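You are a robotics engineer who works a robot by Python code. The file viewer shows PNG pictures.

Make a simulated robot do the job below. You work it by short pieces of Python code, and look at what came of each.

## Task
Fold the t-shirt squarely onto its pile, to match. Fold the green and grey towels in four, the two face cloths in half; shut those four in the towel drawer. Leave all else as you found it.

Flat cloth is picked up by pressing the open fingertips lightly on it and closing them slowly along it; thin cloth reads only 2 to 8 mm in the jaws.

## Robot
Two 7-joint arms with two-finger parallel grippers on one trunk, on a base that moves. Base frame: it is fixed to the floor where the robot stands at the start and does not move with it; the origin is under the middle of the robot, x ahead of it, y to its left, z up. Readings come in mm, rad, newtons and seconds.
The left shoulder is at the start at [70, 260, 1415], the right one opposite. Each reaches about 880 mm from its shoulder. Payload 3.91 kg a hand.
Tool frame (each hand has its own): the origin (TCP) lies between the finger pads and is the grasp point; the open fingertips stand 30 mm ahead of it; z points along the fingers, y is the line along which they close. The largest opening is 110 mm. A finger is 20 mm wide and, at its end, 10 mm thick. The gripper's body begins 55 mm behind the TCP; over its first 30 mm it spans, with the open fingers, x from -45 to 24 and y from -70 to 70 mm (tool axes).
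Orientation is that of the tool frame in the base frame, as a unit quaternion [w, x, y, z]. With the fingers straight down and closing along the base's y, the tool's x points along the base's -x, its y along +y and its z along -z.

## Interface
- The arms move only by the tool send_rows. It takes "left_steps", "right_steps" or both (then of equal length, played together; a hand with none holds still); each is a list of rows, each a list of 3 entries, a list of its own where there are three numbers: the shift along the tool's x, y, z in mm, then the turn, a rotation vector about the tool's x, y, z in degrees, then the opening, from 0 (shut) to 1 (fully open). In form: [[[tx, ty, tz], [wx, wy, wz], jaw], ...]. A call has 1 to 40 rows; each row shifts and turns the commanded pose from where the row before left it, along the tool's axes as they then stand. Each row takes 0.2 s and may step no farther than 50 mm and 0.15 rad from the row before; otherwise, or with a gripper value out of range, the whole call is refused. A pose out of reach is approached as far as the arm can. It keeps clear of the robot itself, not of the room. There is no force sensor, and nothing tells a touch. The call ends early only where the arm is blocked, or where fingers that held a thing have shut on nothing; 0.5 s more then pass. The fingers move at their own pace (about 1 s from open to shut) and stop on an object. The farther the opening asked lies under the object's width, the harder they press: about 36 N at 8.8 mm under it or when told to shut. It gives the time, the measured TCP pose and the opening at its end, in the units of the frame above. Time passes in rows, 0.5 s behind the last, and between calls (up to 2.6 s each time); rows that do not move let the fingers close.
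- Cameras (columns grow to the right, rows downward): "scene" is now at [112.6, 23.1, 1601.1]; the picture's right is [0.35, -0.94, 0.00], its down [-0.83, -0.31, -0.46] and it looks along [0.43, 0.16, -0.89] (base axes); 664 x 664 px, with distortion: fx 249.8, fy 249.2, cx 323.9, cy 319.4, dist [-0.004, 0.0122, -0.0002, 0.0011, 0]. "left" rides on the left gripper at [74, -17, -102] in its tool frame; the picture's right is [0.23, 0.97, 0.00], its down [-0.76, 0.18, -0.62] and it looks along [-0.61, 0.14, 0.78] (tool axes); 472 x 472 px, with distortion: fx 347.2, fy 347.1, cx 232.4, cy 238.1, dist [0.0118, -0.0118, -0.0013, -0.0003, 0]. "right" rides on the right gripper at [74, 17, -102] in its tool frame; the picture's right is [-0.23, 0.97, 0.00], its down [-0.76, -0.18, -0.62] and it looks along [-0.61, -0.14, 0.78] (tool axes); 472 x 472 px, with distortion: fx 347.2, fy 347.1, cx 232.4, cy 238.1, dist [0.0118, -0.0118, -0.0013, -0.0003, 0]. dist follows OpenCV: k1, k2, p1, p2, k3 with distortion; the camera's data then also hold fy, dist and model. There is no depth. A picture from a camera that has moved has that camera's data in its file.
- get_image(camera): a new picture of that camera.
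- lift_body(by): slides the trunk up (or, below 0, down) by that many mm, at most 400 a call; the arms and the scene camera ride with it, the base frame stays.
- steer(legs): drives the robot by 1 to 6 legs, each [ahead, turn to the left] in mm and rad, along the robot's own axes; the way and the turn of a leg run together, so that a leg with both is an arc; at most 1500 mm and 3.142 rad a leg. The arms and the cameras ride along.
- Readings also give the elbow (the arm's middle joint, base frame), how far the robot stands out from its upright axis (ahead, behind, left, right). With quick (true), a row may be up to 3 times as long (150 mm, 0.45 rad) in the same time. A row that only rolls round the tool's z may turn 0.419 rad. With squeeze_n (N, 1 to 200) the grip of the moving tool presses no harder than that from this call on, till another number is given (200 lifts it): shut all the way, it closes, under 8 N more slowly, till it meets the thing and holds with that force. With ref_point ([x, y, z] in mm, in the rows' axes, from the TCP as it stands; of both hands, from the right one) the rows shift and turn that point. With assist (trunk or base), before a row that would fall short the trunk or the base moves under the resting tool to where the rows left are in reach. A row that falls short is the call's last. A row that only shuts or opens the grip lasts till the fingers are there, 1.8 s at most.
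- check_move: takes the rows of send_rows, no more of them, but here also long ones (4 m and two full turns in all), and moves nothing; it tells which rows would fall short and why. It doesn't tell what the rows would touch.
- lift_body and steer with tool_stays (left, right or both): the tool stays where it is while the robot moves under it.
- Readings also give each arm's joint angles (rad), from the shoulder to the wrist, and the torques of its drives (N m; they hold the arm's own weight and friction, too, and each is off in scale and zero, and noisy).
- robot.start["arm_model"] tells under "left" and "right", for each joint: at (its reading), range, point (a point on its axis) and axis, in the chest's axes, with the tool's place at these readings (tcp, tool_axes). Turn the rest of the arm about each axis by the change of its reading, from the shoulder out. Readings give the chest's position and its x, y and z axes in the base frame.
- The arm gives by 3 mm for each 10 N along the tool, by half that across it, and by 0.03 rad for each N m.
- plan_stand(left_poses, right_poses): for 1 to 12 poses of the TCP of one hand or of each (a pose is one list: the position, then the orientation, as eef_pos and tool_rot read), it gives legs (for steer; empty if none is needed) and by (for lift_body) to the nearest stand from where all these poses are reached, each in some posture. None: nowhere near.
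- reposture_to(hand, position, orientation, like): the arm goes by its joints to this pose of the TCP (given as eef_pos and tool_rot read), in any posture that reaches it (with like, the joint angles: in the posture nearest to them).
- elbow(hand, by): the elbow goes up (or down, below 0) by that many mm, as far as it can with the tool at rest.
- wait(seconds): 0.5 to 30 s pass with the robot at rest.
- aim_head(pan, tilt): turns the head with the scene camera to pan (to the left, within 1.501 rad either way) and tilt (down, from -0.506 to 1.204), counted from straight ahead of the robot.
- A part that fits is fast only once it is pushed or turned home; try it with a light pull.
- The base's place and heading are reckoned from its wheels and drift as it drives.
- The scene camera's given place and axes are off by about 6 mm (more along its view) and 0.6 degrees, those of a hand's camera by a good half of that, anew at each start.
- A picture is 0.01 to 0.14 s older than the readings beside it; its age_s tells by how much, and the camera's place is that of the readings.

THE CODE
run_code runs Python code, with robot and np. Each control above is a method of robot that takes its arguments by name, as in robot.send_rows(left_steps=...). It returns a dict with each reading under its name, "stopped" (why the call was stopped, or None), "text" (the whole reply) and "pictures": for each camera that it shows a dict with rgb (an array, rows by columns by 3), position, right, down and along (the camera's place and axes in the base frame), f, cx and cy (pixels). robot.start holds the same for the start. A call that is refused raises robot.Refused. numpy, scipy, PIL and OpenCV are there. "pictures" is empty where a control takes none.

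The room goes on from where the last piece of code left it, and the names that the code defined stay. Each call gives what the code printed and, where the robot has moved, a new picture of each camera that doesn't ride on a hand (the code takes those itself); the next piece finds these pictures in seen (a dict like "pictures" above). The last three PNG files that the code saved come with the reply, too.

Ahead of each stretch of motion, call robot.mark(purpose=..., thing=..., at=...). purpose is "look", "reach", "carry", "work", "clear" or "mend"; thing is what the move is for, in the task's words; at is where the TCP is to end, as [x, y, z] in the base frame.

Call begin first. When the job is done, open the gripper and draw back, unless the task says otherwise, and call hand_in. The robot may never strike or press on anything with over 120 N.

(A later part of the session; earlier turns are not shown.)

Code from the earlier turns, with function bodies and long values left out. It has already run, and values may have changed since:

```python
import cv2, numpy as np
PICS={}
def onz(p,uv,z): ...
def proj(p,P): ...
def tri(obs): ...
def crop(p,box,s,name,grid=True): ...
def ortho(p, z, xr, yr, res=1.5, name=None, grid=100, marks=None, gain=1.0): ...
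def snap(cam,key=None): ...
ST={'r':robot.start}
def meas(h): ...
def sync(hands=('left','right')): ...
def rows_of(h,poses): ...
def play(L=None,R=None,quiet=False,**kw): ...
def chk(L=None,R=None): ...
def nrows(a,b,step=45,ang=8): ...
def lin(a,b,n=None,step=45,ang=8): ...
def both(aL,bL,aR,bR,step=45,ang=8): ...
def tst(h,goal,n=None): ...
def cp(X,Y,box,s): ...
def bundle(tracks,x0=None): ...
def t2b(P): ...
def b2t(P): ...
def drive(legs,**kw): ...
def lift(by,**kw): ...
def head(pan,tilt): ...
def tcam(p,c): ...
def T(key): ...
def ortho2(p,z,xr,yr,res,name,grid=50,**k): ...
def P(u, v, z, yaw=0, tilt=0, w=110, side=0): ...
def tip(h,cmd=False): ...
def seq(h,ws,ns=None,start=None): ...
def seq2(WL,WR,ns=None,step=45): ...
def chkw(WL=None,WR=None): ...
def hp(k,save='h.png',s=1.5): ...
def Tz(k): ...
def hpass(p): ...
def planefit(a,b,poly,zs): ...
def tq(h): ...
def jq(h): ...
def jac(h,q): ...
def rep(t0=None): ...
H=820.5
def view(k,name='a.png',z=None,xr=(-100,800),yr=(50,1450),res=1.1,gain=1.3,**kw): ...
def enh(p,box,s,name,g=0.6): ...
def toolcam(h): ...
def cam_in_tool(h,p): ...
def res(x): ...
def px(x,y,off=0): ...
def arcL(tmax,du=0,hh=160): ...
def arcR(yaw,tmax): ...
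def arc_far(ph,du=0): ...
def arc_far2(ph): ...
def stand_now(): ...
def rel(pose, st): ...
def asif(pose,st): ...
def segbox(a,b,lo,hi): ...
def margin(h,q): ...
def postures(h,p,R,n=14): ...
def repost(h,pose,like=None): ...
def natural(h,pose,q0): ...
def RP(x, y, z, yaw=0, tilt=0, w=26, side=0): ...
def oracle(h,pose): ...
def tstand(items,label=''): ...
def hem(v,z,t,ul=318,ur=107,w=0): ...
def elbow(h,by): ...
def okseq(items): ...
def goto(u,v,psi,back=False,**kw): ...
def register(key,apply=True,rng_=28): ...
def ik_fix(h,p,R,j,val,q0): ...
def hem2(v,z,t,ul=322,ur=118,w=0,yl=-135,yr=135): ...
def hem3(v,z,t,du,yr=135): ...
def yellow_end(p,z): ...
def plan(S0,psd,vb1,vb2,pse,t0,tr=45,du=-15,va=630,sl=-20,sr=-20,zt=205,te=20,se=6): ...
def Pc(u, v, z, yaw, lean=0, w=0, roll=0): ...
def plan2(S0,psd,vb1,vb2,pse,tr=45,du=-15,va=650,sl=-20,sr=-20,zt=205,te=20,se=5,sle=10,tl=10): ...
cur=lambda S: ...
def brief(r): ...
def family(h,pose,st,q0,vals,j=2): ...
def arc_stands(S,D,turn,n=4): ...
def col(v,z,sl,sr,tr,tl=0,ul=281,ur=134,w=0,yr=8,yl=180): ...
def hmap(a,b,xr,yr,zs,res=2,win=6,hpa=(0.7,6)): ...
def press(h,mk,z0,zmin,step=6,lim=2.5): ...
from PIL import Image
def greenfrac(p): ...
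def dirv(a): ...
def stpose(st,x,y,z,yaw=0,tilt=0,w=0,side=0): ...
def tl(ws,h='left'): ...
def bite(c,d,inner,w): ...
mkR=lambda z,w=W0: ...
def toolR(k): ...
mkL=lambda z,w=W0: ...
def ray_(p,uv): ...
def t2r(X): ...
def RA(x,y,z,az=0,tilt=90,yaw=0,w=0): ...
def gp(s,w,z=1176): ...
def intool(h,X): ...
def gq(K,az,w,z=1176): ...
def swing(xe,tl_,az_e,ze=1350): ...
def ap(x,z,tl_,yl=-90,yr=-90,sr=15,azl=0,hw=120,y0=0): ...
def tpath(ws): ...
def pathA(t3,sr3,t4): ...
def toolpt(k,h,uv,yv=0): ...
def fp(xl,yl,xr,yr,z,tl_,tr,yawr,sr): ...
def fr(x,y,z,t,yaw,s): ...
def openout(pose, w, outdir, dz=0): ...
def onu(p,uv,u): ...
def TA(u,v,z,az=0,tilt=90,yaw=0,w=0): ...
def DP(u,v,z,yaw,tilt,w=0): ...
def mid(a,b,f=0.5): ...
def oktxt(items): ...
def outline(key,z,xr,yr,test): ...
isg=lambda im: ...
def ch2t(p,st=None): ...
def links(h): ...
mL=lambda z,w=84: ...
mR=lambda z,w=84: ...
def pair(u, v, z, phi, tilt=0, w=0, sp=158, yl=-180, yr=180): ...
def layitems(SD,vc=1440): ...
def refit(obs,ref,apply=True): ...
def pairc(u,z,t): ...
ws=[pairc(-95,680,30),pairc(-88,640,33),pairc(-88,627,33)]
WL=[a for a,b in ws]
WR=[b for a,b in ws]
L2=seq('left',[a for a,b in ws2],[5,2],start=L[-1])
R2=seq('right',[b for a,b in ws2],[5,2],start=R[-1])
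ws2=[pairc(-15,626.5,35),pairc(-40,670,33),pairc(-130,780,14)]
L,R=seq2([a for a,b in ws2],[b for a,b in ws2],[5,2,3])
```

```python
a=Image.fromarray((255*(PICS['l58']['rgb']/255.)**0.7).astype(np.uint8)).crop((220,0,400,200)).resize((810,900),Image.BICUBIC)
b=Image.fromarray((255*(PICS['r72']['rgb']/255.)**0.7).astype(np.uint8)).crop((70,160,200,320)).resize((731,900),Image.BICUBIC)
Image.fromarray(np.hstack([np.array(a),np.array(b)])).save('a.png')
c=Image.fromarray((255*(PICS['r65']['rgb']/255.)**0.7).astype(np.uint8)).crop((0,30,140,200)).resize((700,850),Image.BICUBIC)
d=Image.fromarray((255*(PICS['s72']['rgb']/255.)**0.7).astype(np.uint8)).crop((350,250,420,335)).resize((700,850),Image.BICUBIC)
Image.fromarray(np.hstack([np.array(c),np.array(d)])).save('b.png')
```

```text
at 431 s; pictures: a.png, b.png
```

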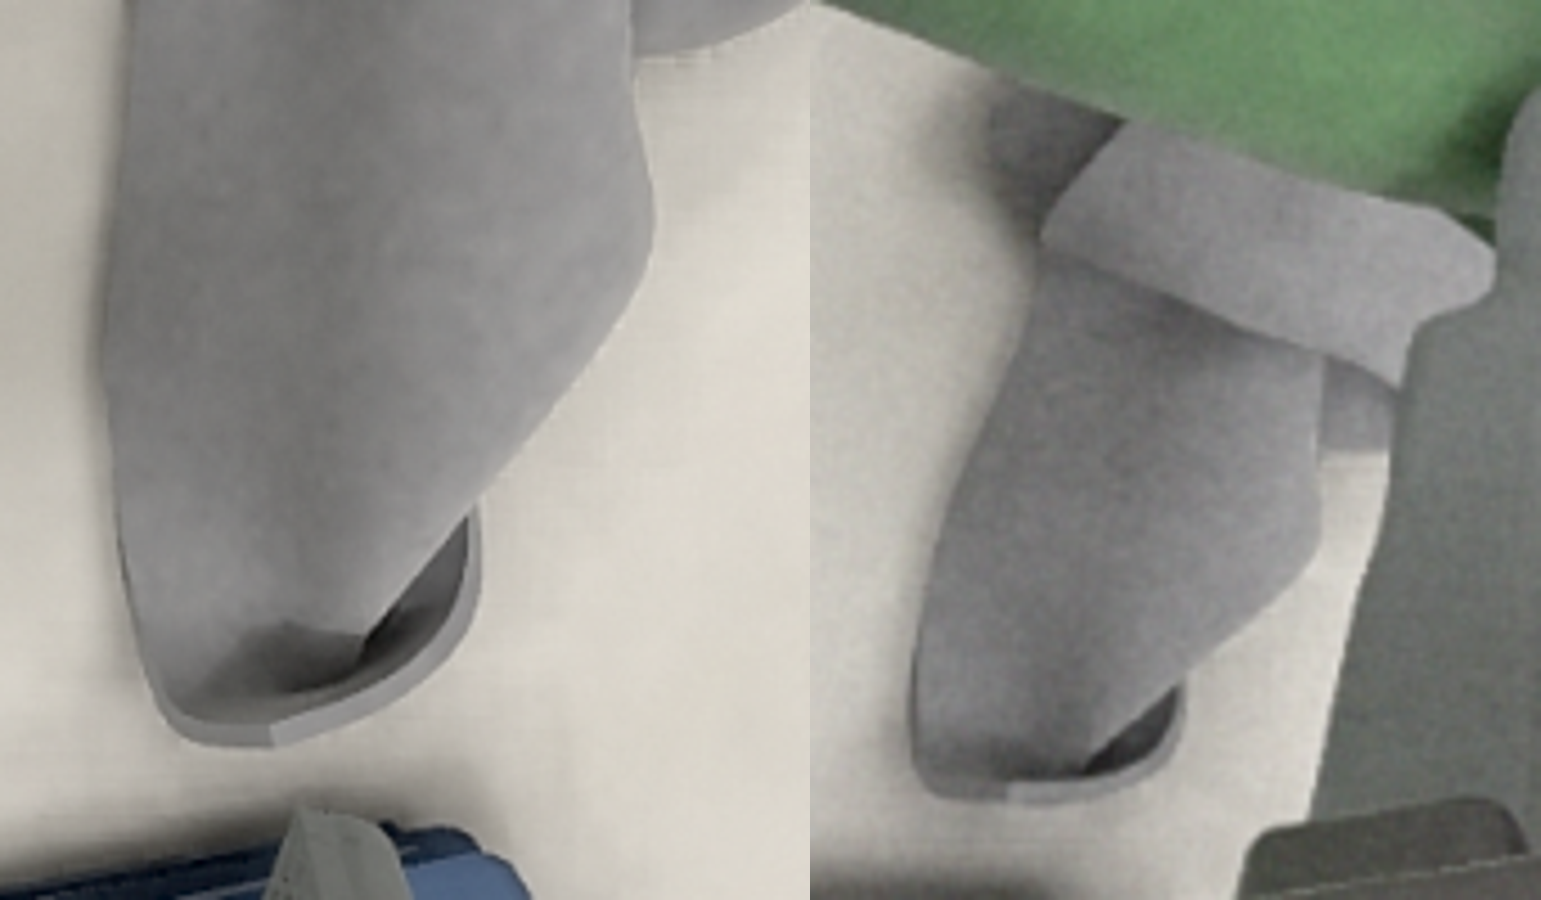

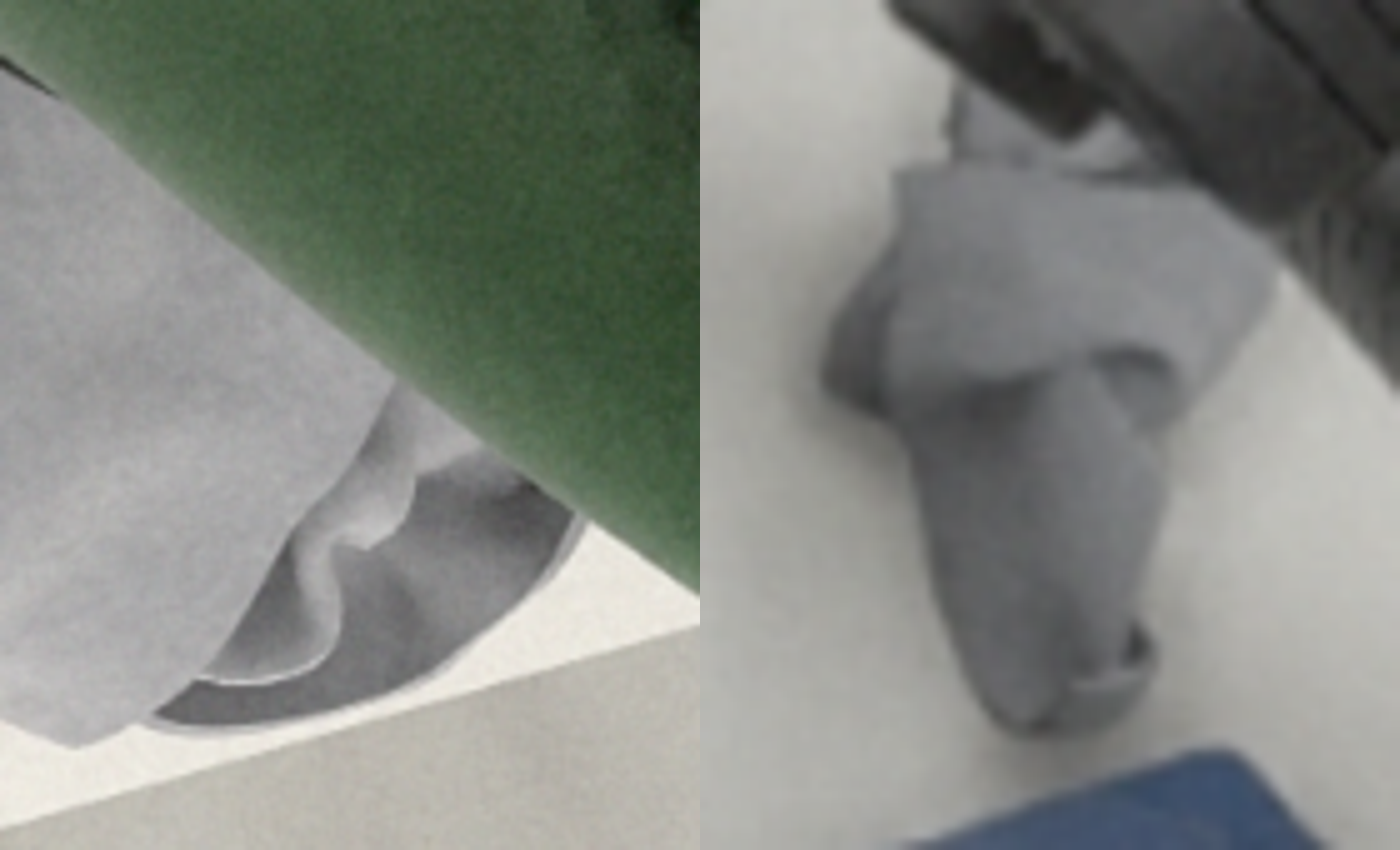

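```python
robot.mark(purpose='reach',thing='grey towel',at=[float(x) for x in t2b([380,203,H+45])])
lift(189)
n=stand_now(); print(n,tip('left'),tip('right'))
drive([[0,float(np.radians(-68-n[2]))],[410,0],[200,float(np.radians(53))]])
PICS['s108']=snap('scene'); register('s108'); print(stand_now())
```

```text
t=433.6 stopped=None
 left: pos [498.6, 366.4, 997.0] err [0.0, 0.0, 0.0] w 0.0 elbow [232.0, 476.0, 1322.0] q [1.346, 0.119, -1.766, 1.326, -1.056, -0.199, 0.119]
 right: pos [454.9, 219.8, 997.4] err [0.0, 0.0, 0.0] w 0.0 elbow [561.0, 138.0, 1383.0] q [1.538, -0.098, -2.15, 1.77, -1.25, -0.197, -0.222]
 base [102.3, -23.0, 0.762] chest z 1412.6 out [620.0, 280.0, 350.0, 320.0]
(np.float64(-407.4520286298717), np.float64(1024.4306741100827), np.float64(59.914024985131405), 1412.6) [-128.76  1509.206  967.884] [-129.666 1356.161  968.287]
t=444.0 stopped=None
 left: pos [769.1, -851.8, 998.3] err [0.0, 0.0, 0.0] w 0.0 elbow [795.0, -565.0, 1322.0] q [1.346, 0.117, -1.765, 1.328, -1.059, -0.197, 0.12]
 right: pos [617.0, -853.9, 998.0] err [0.0, 0.0, 0.0] w 0.0 elbow [572.0, -980.0, 1383.0] q [1.538, -0.098, -2.149, 1.768, -1.25, -0.195, -0.223]
 base [278.1, -591.8, -0.501] chest z 1412.7 out [620.0, 280.0, 350.0, 320.0]
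 base in table frame [-79. 528.] -12.5
register [-12.81 -12.26  -1.22] {'far': (16, -0.0), 'right': (17, 0.3), 'left': (0, 0.0)}
(np.float64(-99.57549031970089), np.float64(525.1828427024643), np.float64(-13.671105080914455), 1412.7)
at 444 s; pictures: scene
```

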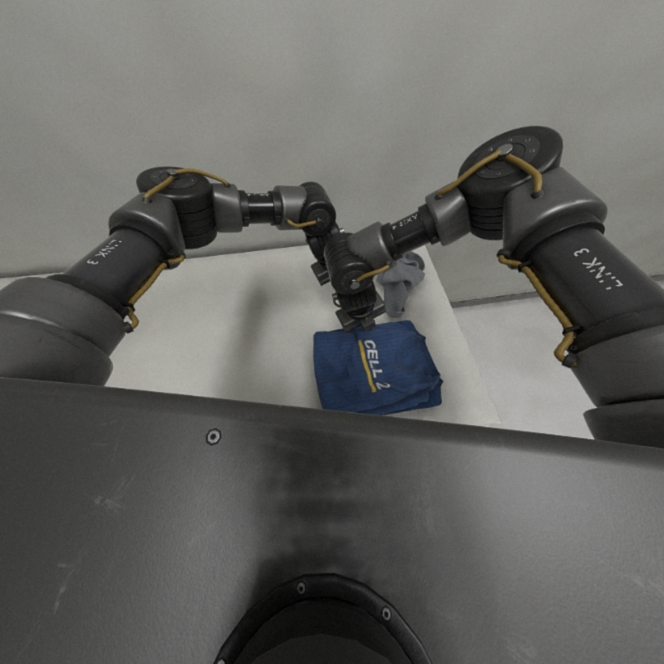

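```python
WL=[RP(520,150,H+160,-120,20,40),RP(510,230,H+170,-90,25,40)]
WR=[P(360,290,H+125,145,5,20),P(385,203,H+90,90,0,30)]
L,R=seq2(WL,WR)
if 'short' not in chk(L,R)['text']:
    play(L,R); hp('109'); PICS['s109']=snap('scene'); enh(PICS['r109'],(60,0,400,290),3.3,'a.png',0.7)
```

```text
every row is in reach
t=447.5 stopped=None
 left: pos [825.8, -629.0, 1017.9] err [1.0, -0.1, 0.2] w 40.3 elbow [833.0, -367.0, 1323.0] q [1.302, 0.653, -1.758, 2.016, -1.211, -0.766, 1.279]
 right: pos [663.1, -1028.3, 940.5] err [0.6, 0.4, 0.0] w 29.9 elbow [472.0, -1115.0, 1312.0] q [1.316, 0.353, -1.888, 1.311, -1.119, -0.129, 0.723]
 base [278.1, -591.8, -0.501] chest z 1413.0 out [610.0, 280.0, 540.0, 440.0]
 ** left joints allow a turn about the tool's z of : [4.363, -1.745]
 ** right joints allow a turn about the tool's z of : [2.443, -4.014]
at 448 s; pictures: scene, h.png, a.png
```

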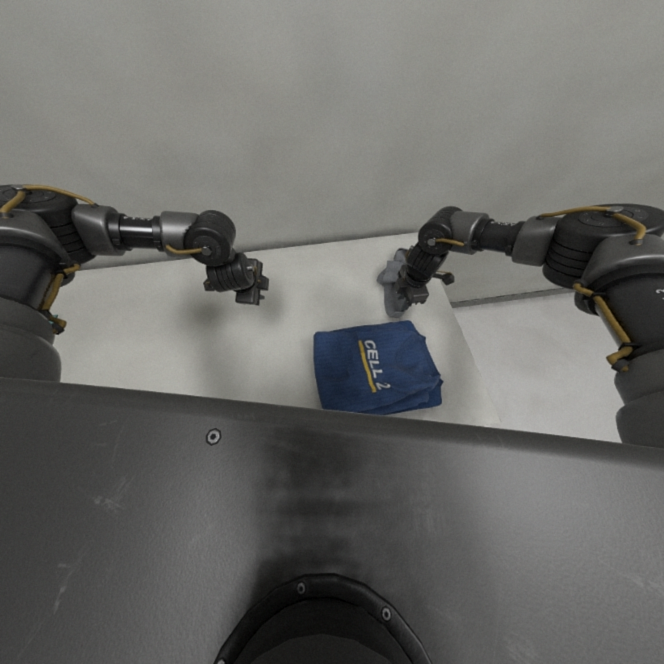

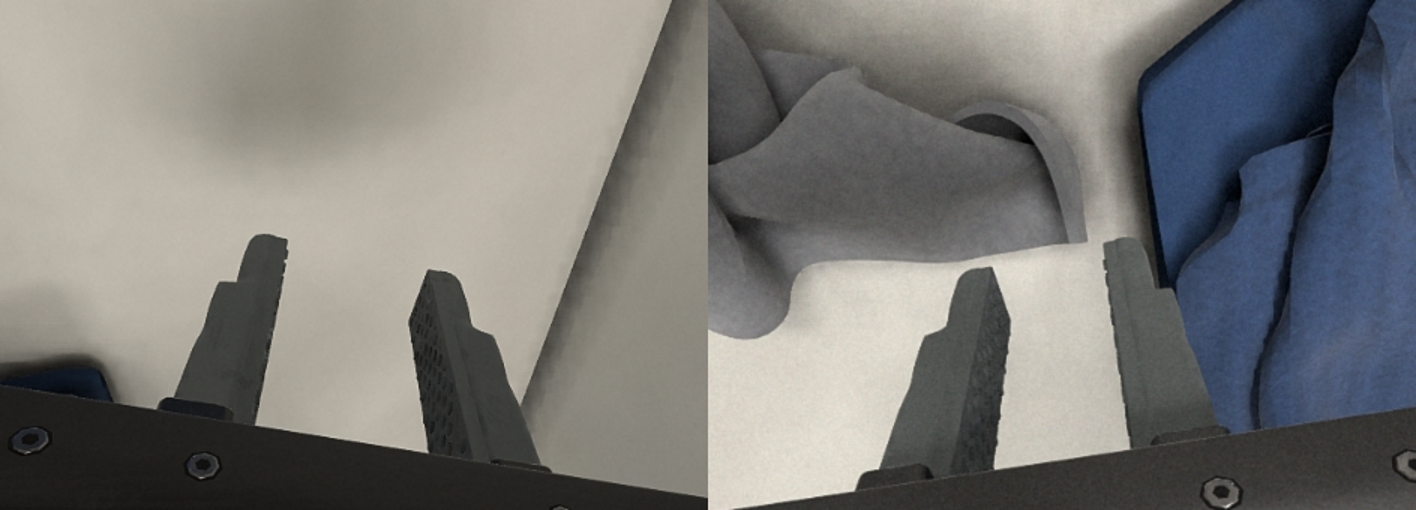

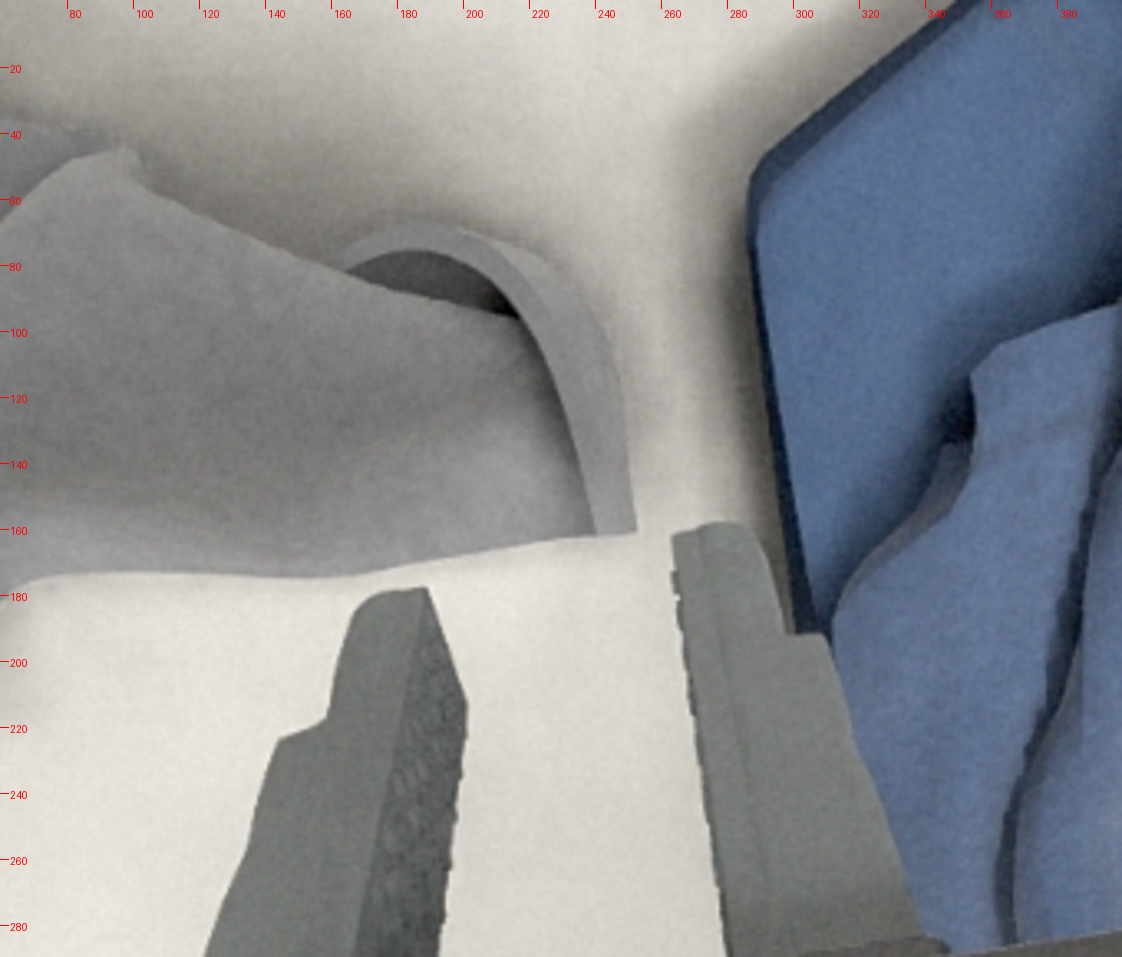

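```python
X,r=tri([(T('l58'),(280.4,163.3)),(T('r72'),(105.2,300.8))]); print(X.round(1),r)
X2,r=tri([(T('l58'),(280.4,163.3)),(T('s59'),proj(T('s59'),[388,200,H+4])[0])]); print(X2.round(1),r)
pr=T('r109')
for z in (X[2]-10,X[2],X[2]+10): print(z,onz(pr,(246,161),z)[0].round(1))
print('pile edge',[onz(pr,q,z)[0].round().tolist() for q,z in [((287,60),H+15),((301,190),H+15),((312,190),H+45)]])
enh(PICS['s109'],(370,270,430,335),14,'a.png',0.6)
print(proj(T('s109'),onz(pr,(246,161),X[2])[0]))
```

```text
[353.5 198.4 842.4] [[0.2, 0.0], [-0.1, -0.0]]
[365.8 213.7 876.1] [[-11.0, -2.0], [2.7, -0.0]]
832.3580087504531 [381.3 231.1 832.4]
842.3580087504531 [380.6 226.3 842.4]
852.3580087504531 [379.9 221.4 852.4]
pile edge [[348.0, 177.0, 836.0], [349.0, 259.0, 836.0], [345.0, 241.0, 866.0]]
[[391.085 315.041]]
at 448 s; pictures: a.png
```

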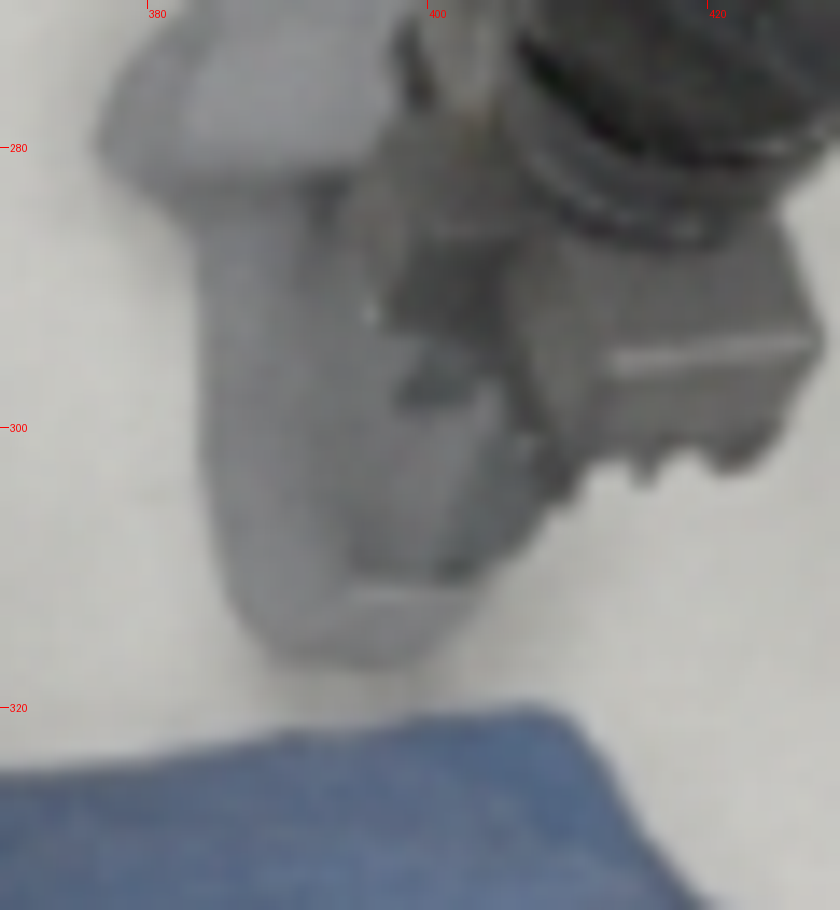

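```python
X,r=tri([(pr,(246,161)),(T('s109'),(394.5,311.5))]); print(X.round(1),r)
print([onz(pr,q,z)[0].round().tolist() for q,z in [((232,110),X[2]-15),((215,82),X[2]-25),((185,72),H+15),((215,96),H+15),((200,168),H+20),((170,173),H+8)]])
```

```text
[380.9 217.9 861.7] [[-2.5, 2.3], [0.3, 0.5]]
[[382.0, 193.0, 847.0], [388.0, 179.0, 837.0], [403.0, 171.0, 836.0], [390.0, 186.0, 836.0], [410.0, 225.0, 840.0], [434.0, 230.0, 828.0]]
at 448 s; pictures: none, as the robot has not moved
```

```python
R=seq('right',[P(383,212,H+55,92,0,22),P(383,212,H+17,92,0,22)],[2,3])
if 'short' not in chk(None,R)['text']:
    play(None,R,quiet=True); rep(); PICS['r110']=snap('right')
    e=tip('right')-tip('right',True)
    if e[2]<2.5:
        play(None,seq('right',[P(383,212,H+17,92,0,0)]*2,[1,1]),quiet=True); rep()
    PICS['r111']=snap('right')
    Image.fromarray((255*(np.hstack([PICS['r110']['rgb'][:340],PICS['r111']['rgb'][:340]])/255.)**0.7).astype(np.uint8)).resize((1416,510),Image.BICUBIC).save('h.png')
```

```text
every row is in reach
left cmd [450.3 628.1 990.5] err [0.4 0.2 0. ] w 40.3 tq [21.03  1.96  6.97  1.16  0.4  -0.56 -0.01]
right cmd [383.  212.  837.5] err [ 0.8  0.5 -0.6] w 22.0 tq [30.16  0.34  6.95  1.05 -0.01 -0.16  0.04]
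left cmd [450.3 628.1 990.5] err [ 0.8  0.3 -0.4] w 40.3 tq [21.15  1.78  6.95  1.34  0.36 -0.56  0.  ]
right cmd [383.  212.  837.5] err [ 0.8  0.5 -0.7] w 2.9 tq [29.82  0.06  6.71  0.66 -0.09 -0.02 -0.01]
at 450 s; pictures: scene, h.png
```

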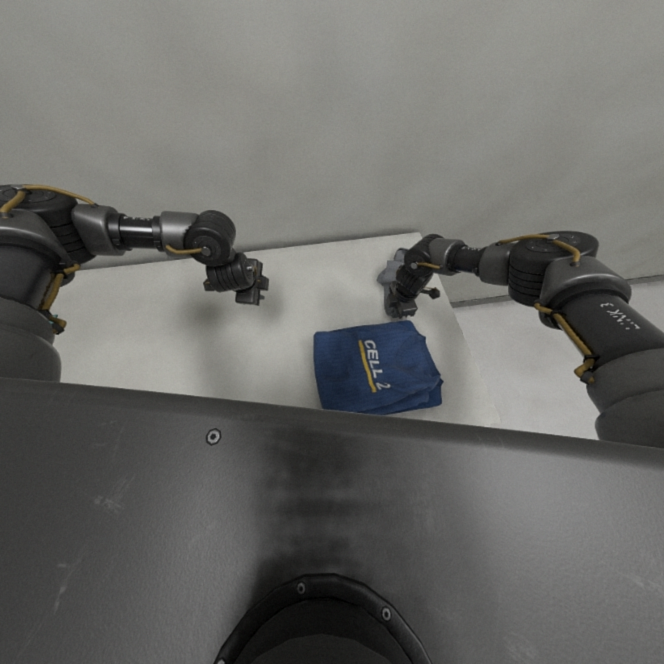

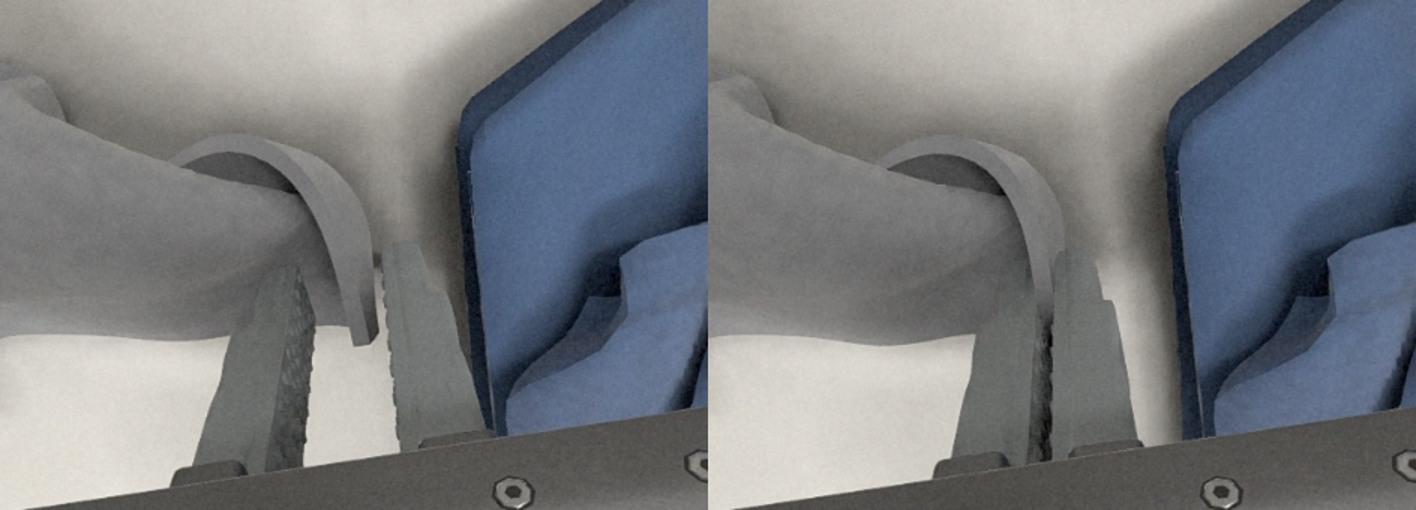

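```python
for ye,te,az in [(90,80,15),(80,78,10),(60,78,10),(100,85,20)]:
    WR=[RP(560,-188,H+70,104,5,0),RP(615,-170,H+200,100,25,0),RA(630,-125,H+400,az/2,55,(100+ye)/2,0),RA(610,-90,H+590,az,te,ye,0)]
    R=seq('right',WR)
    if 'short' not in chk(None,R)['text']:
        print(ye,te,az)
        robot.mark(purpose='carry',thing='grey towel',at=[float(x) for x in WR[-1][0]])
        play(None,R); PICS['s112']=snap('scene'); PICS['r112']=snap('right'); enh(PICS['s112'],(290,100,490,330),5,'a.png',0.8); break
```

```text
every row is in reach
90 80 15
t=453.7 stopped=None
 left: pos [825.2, -628.8, 1017.5] err [0.4, 0.1, -0.2] w 40.3 elbow [833.0, -367.0, 1322.0] q [1.3, 0.653, -1.759, 2.016, -1.21, -0.768, 1.278]
 right: pos [741.3, -955.5, 1415.5] err [0.1, 1.2, -0.2] w 2.9 elbow [436.0, -1087.0, 1616.0] q [2.187, 0.333, -1.957, 2.265, -1.203, -1.051, 1.696]
 base [278.1, -591.8, -0.501] chest z 1413.2 out [610.0, 280.0, 540.0, 430.0]
 ** right joints allow a turn about the tool's z of : [1.222, -4.712]
at 454 s; pictures: scene, a.png
```

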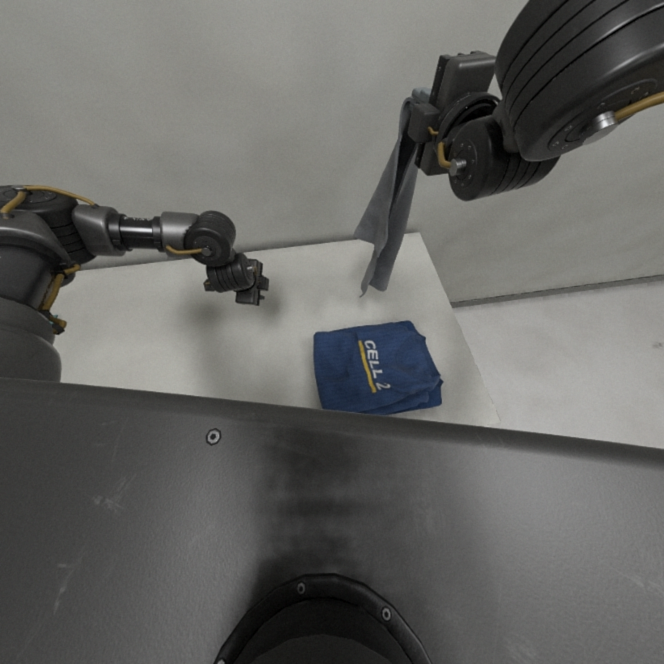

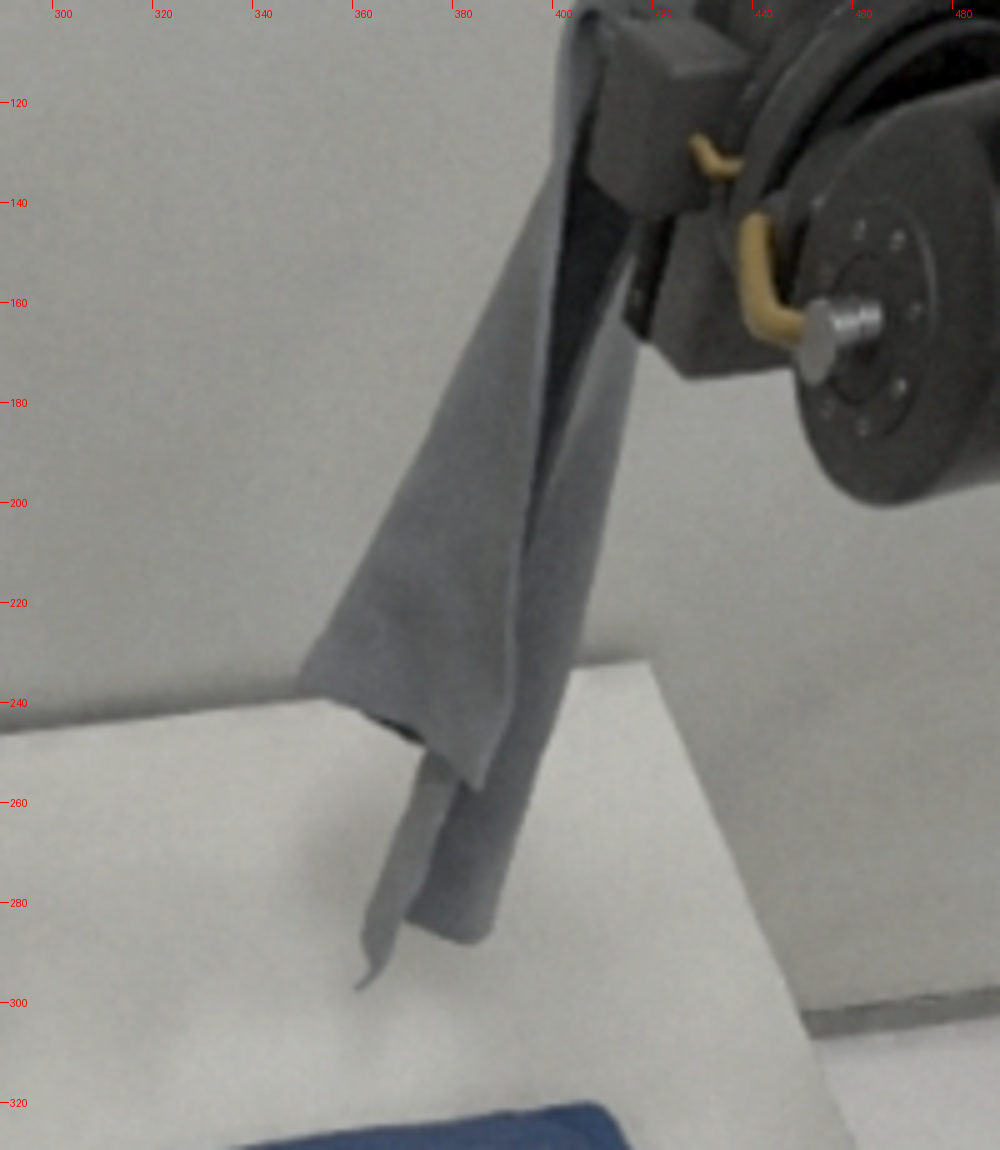

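```python
robot.mark(purpose='carry',thing='grey towel',at=[float(x) for x in t2b([450,860,H+590])])
drive([[-100,float(np.radians(103.7))],[490,0],[0,float(np.radians(-90))]])
ST['r']=robot.wait(seconds=3)
PICS['s113']=snap('scene'); register('s113'); print(stand_now()); rep()
enh(PICS['s113'],(290,100,490,330),5,'a.png',0.8)
```

```text
t=465.4 stopped=None
 left: pos [883.8, -81.7, 1017.6] err [0.0, 0.0, 0.0] w 40.3 elbow [838.0, 177.0, 1322.0] q [1.299, 0.656, -1.754, 2.016, -1.21, -0.764, 1.269]
 right: pos [868.4, -419.3, 1415.4] err [0.0, 0.0, 0.0] w 2.9 elbow [595.0, -610.0, 1615.0] q [2.183, 0.333, -1.953, 2.264, -1.208, -1.051, 1.698]
 base [339.3, -158.4, -0.299] chest z 1413.2 out [610.0, 280.0, 540.0, 430.0]
 base in table frame [-153.  960.] -2.1
register [-5.55  1.4   0.46] {'far': (41, -0.2), 'right': (20, 0.0), 'left': (0, 0.0)}
(np.float64(-159.10767548459162), np.float64(956.7225524347567), np.float64(-1.6352930737272686), 1413.2)
left cmd [ 357.8 1175.7  990.4] err [-0.1 -0.3  0.1] w 40.3 tq [21.07  1.66  7.1   1.4   0.33 -0.58  0.03]
right cmd [ 449.2  853.6 1410.1] err [ 0.1 -0.5  0. ] w 2.9 tq [24.76  0.01  7.98 -2.7  -0.23 -1.01 -0.01]
at 469 s; pictures: scene, a.png
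```

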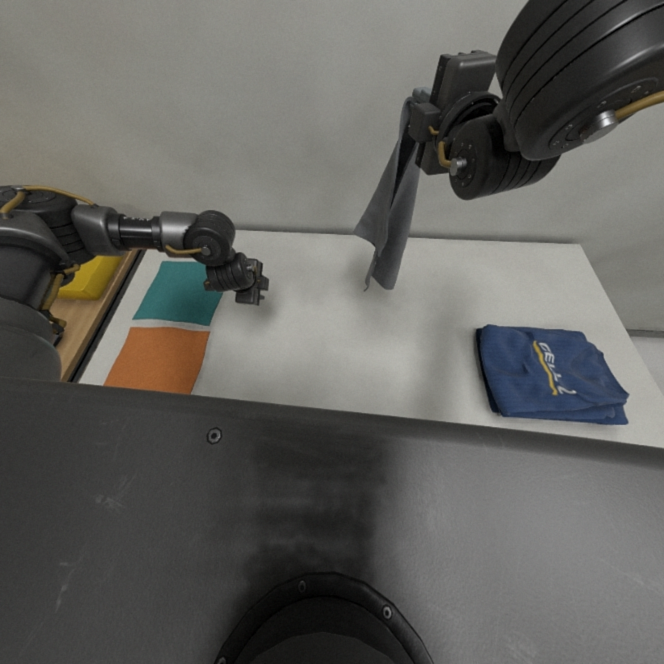

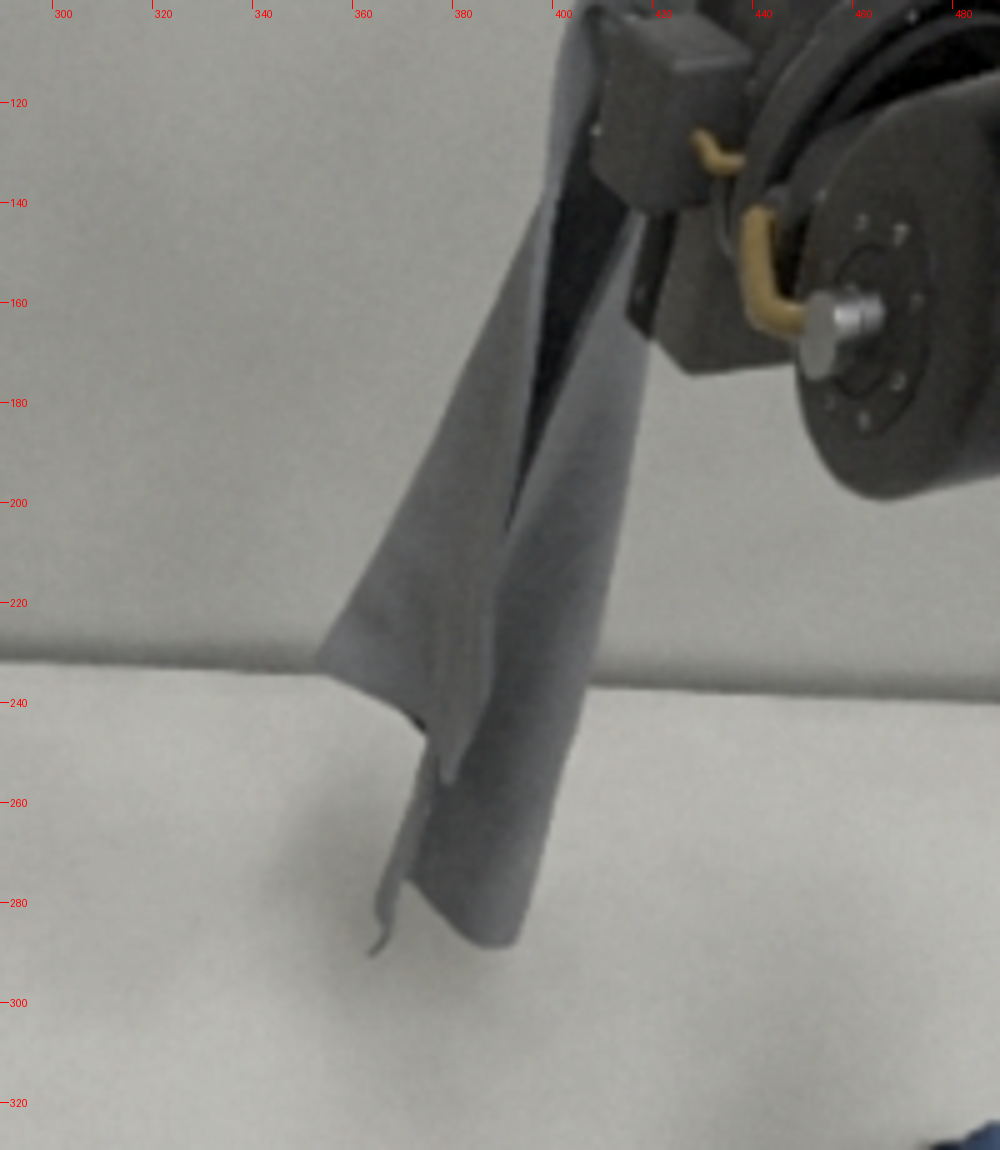

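```python
p=T('s113'); g=tip('right')
for z in (1130,1150,1170): X=onz(p,(379,256),z)[0]; print(z,t2r(X).round(),np.linalg.norm(X-g).round(),t2r(onz(p,(353,232),z)[0]).round())
WL=[RA(510,140,1080,-20,60,-45,45),RA(505,5,1160,-15,90,0,45)]
WR=[RA(640,-70,H+590,12,80,90,0),RA(670,-50,H+590,8,80,90,0)]
L,R=seq2(WL,WR)
Lx=seq('left',[RA(640,-30,1160,-10,90,0,45)],start=L[-1])
print(len(L)); t=chk(L+Lx,R+[R[-1]]*len(Lx))['text']
```

```text
1130 [ 538.  -80. 1130.] 289.0 [ 612.  -14. 1130.]
1150 [ 521.  -77. 1150.] 276.0 [ 591.  -13. 1150.]
1170 [ 503.  -73. 1170.] 264.0 [ 570.  -12. 1170.]
13
every row is in reach
at 471 s; pictures: scene
```

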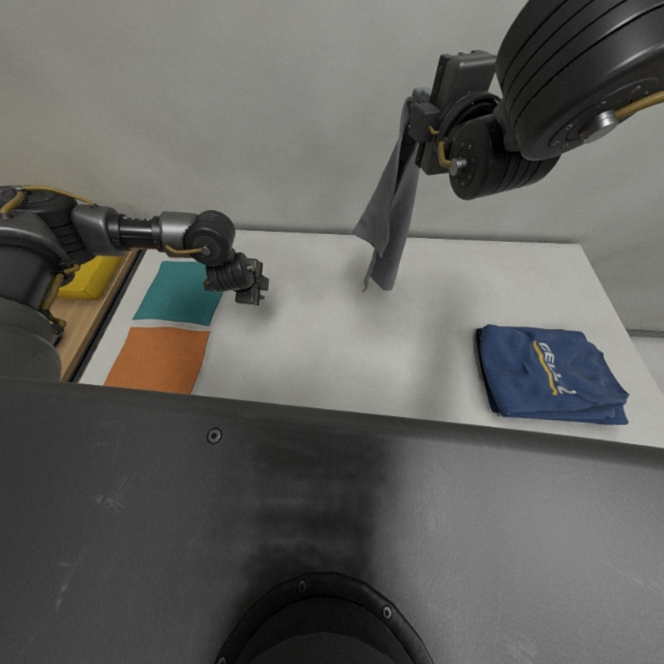

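```python
WL=[RA(500,140,1080,-20,60,-45,45),RA(495,-5,1160,-12,90,0,45)]
L,R=seq2(WL,WR)
if 'short' not in chk(L,R)['text']:
    robot.mark(purpose='reach',thing='grey towel',at=[float(x) for x in RA(600,-27,1160)[0]])
    play(L,R); ST['r']=robot.wait(seconds=6)
    PICS['l114']=snap('left'); PICS['s114']=snap('scene'); enh(PICS['l114'],(0,0,472,340),2.5,'h.png',0.7); enh(PICS['s114'],(300,150,430,300),7,'a.png',0.8)
```

```text
every row is in reach
t=474.9 stopped=None
 left: pos [783.9, -294.0, 1160.2] err [-0.8, 0.4, 0.2] w 43.6 elbow [530.9, 35.0, 1038.0] q [0.11, 0.023, -1.14, 2.1, 1.045, -0.401, -0.41]
 right: pos [935.9, -398.7, 1415.3] err [0.2, 0.2, -0.4] w 2.9 elbow [633.0, -560.0, 1601.0] q [2.121, 0.176, -1.944, 1.96, -1.218, -0.993, 1.665]
 base [339.3, -158.4, -0.299] chest z 1413.0 out [670.0, 280.0, 330.0, 370.0]
 ** left joints allow a turn about the tool's z of : [2.618, -3.316]
 ** right joints allow a turn about the tool's z of : [1.396, -4.887]
at 481 s; pictures: scene, h.png, a.png
```

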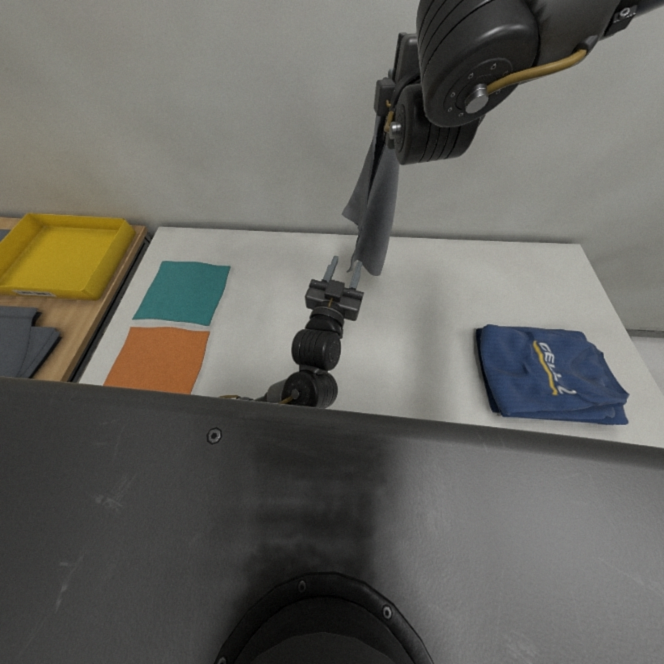

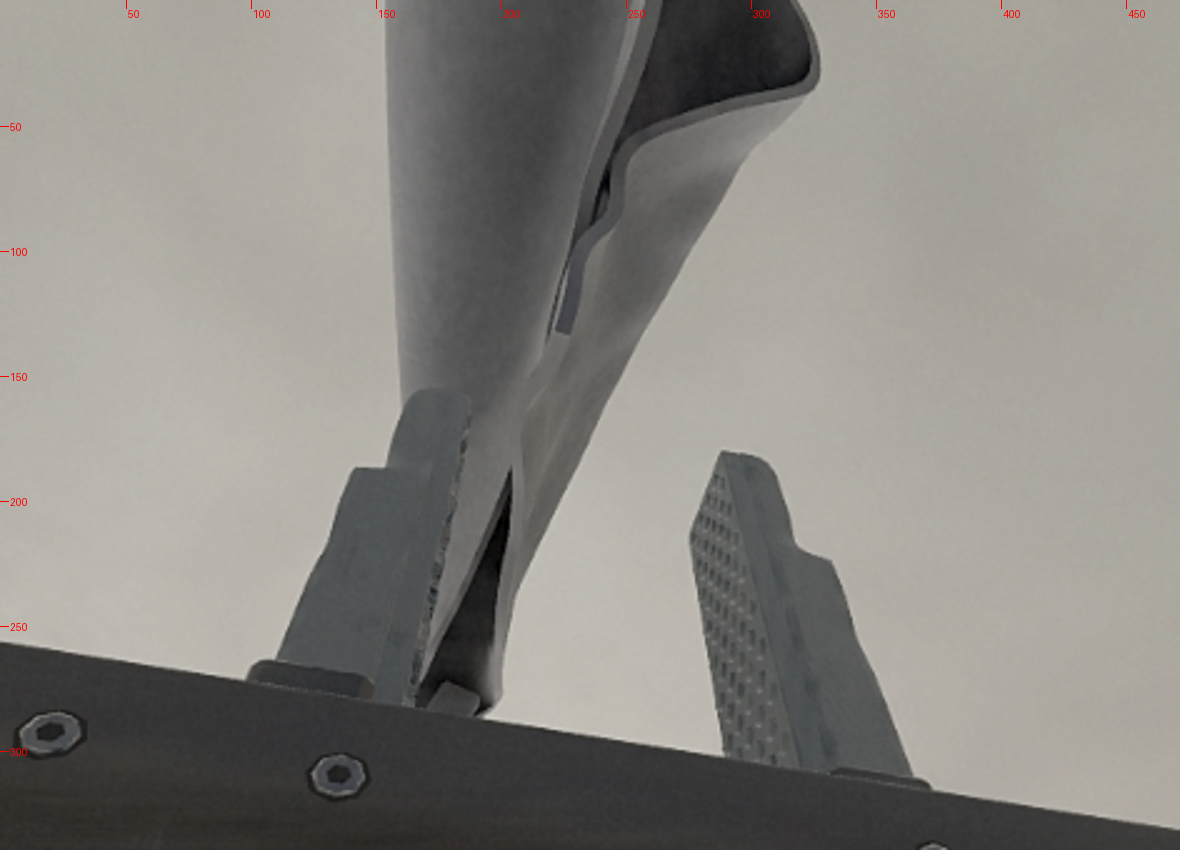

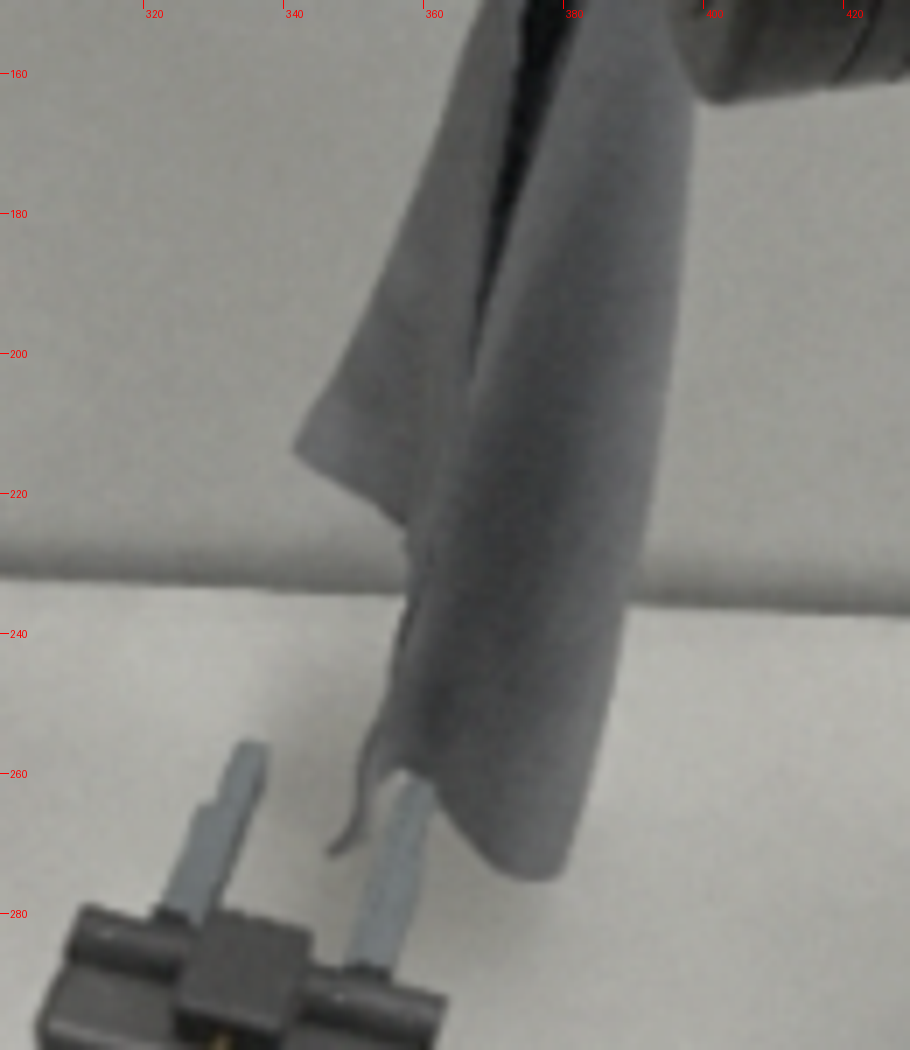

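```python
q=dict(PICS['s114']); q['rgb']=np.clip((q['rgb'].astype(float)-55)*3.2,0,255).astype(np.uint8); crop(q,(335,190,385,255),14,'a.png')
pl=T('l114');ps=T('s114')
for z in (1135,1145,1155,1165,1175):
    X=onz(pl,(225,132.5),z)[0]; print(z,t2r(X).round(1),proj(ps,X).round(1),np.linalg.norm(X-tip('right')).round())
X,r=tri([(pl,(327,30)),(ps,(341.5,214))]); print('bulge',t2r(X).round(1),r)
```

```text
1135 [ 487.7  -13.6 1135. ] [[350.2 269.3]] 332.0
1145 [ 513.4  -17.2 1145. ] [[352.7 258. ]] 310.0
1155 [ 539.1  -20.8 1155. ] [[355.2 246.7]] 288.0
1165 [ 564.7  -24.5 1165. ] [[357.7 235.5]] 268.0
1175 [ 590.4  -28.1 1175. ] [[360.2 224.4]] 249.0
bulge [ 699.1   20.4 1109.2] [[-0.1, -0.0], [-0.0, -0.0]]
at 481 s; pictures: a.png
```

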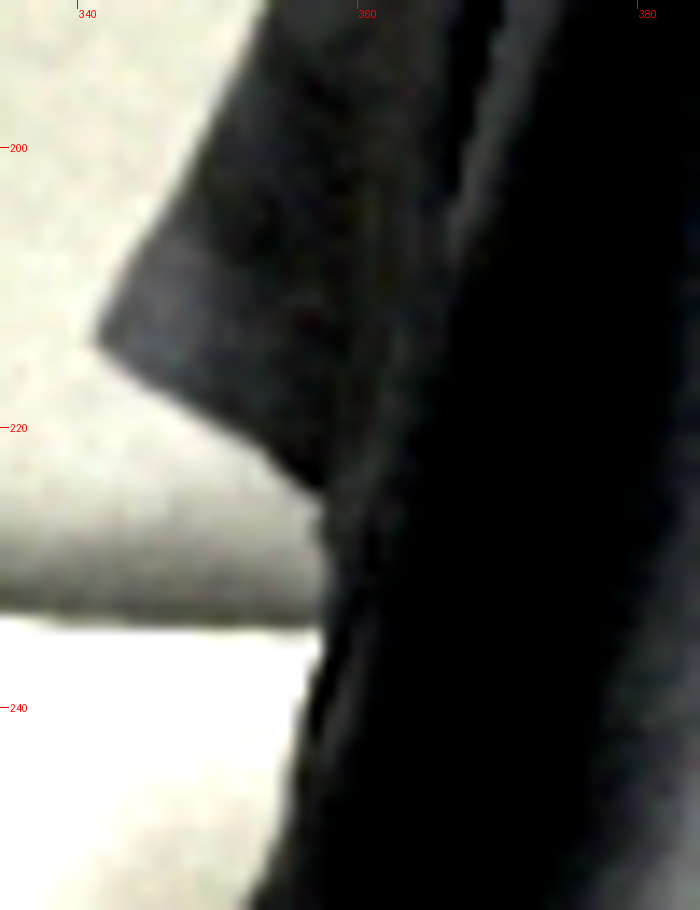

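```python
L=seq('left',[RA(555,-22,1175,-8,90,0,44)],[3])
if 'short' not in chk(L,None)['text']:
    play(L,None,quiet=True); PICS['l115']=snap('left'); PICS['s115']=snap('scene'); enh(PICS['l115'],(100,20,380,300),3.5,'h.png',0.7); enh(PICS['s115'],(325,195,395,275),11,'a.png',0.6)
```

```text
every row is in reach
at 483 s; pictures: scene, h.png, a.png
```

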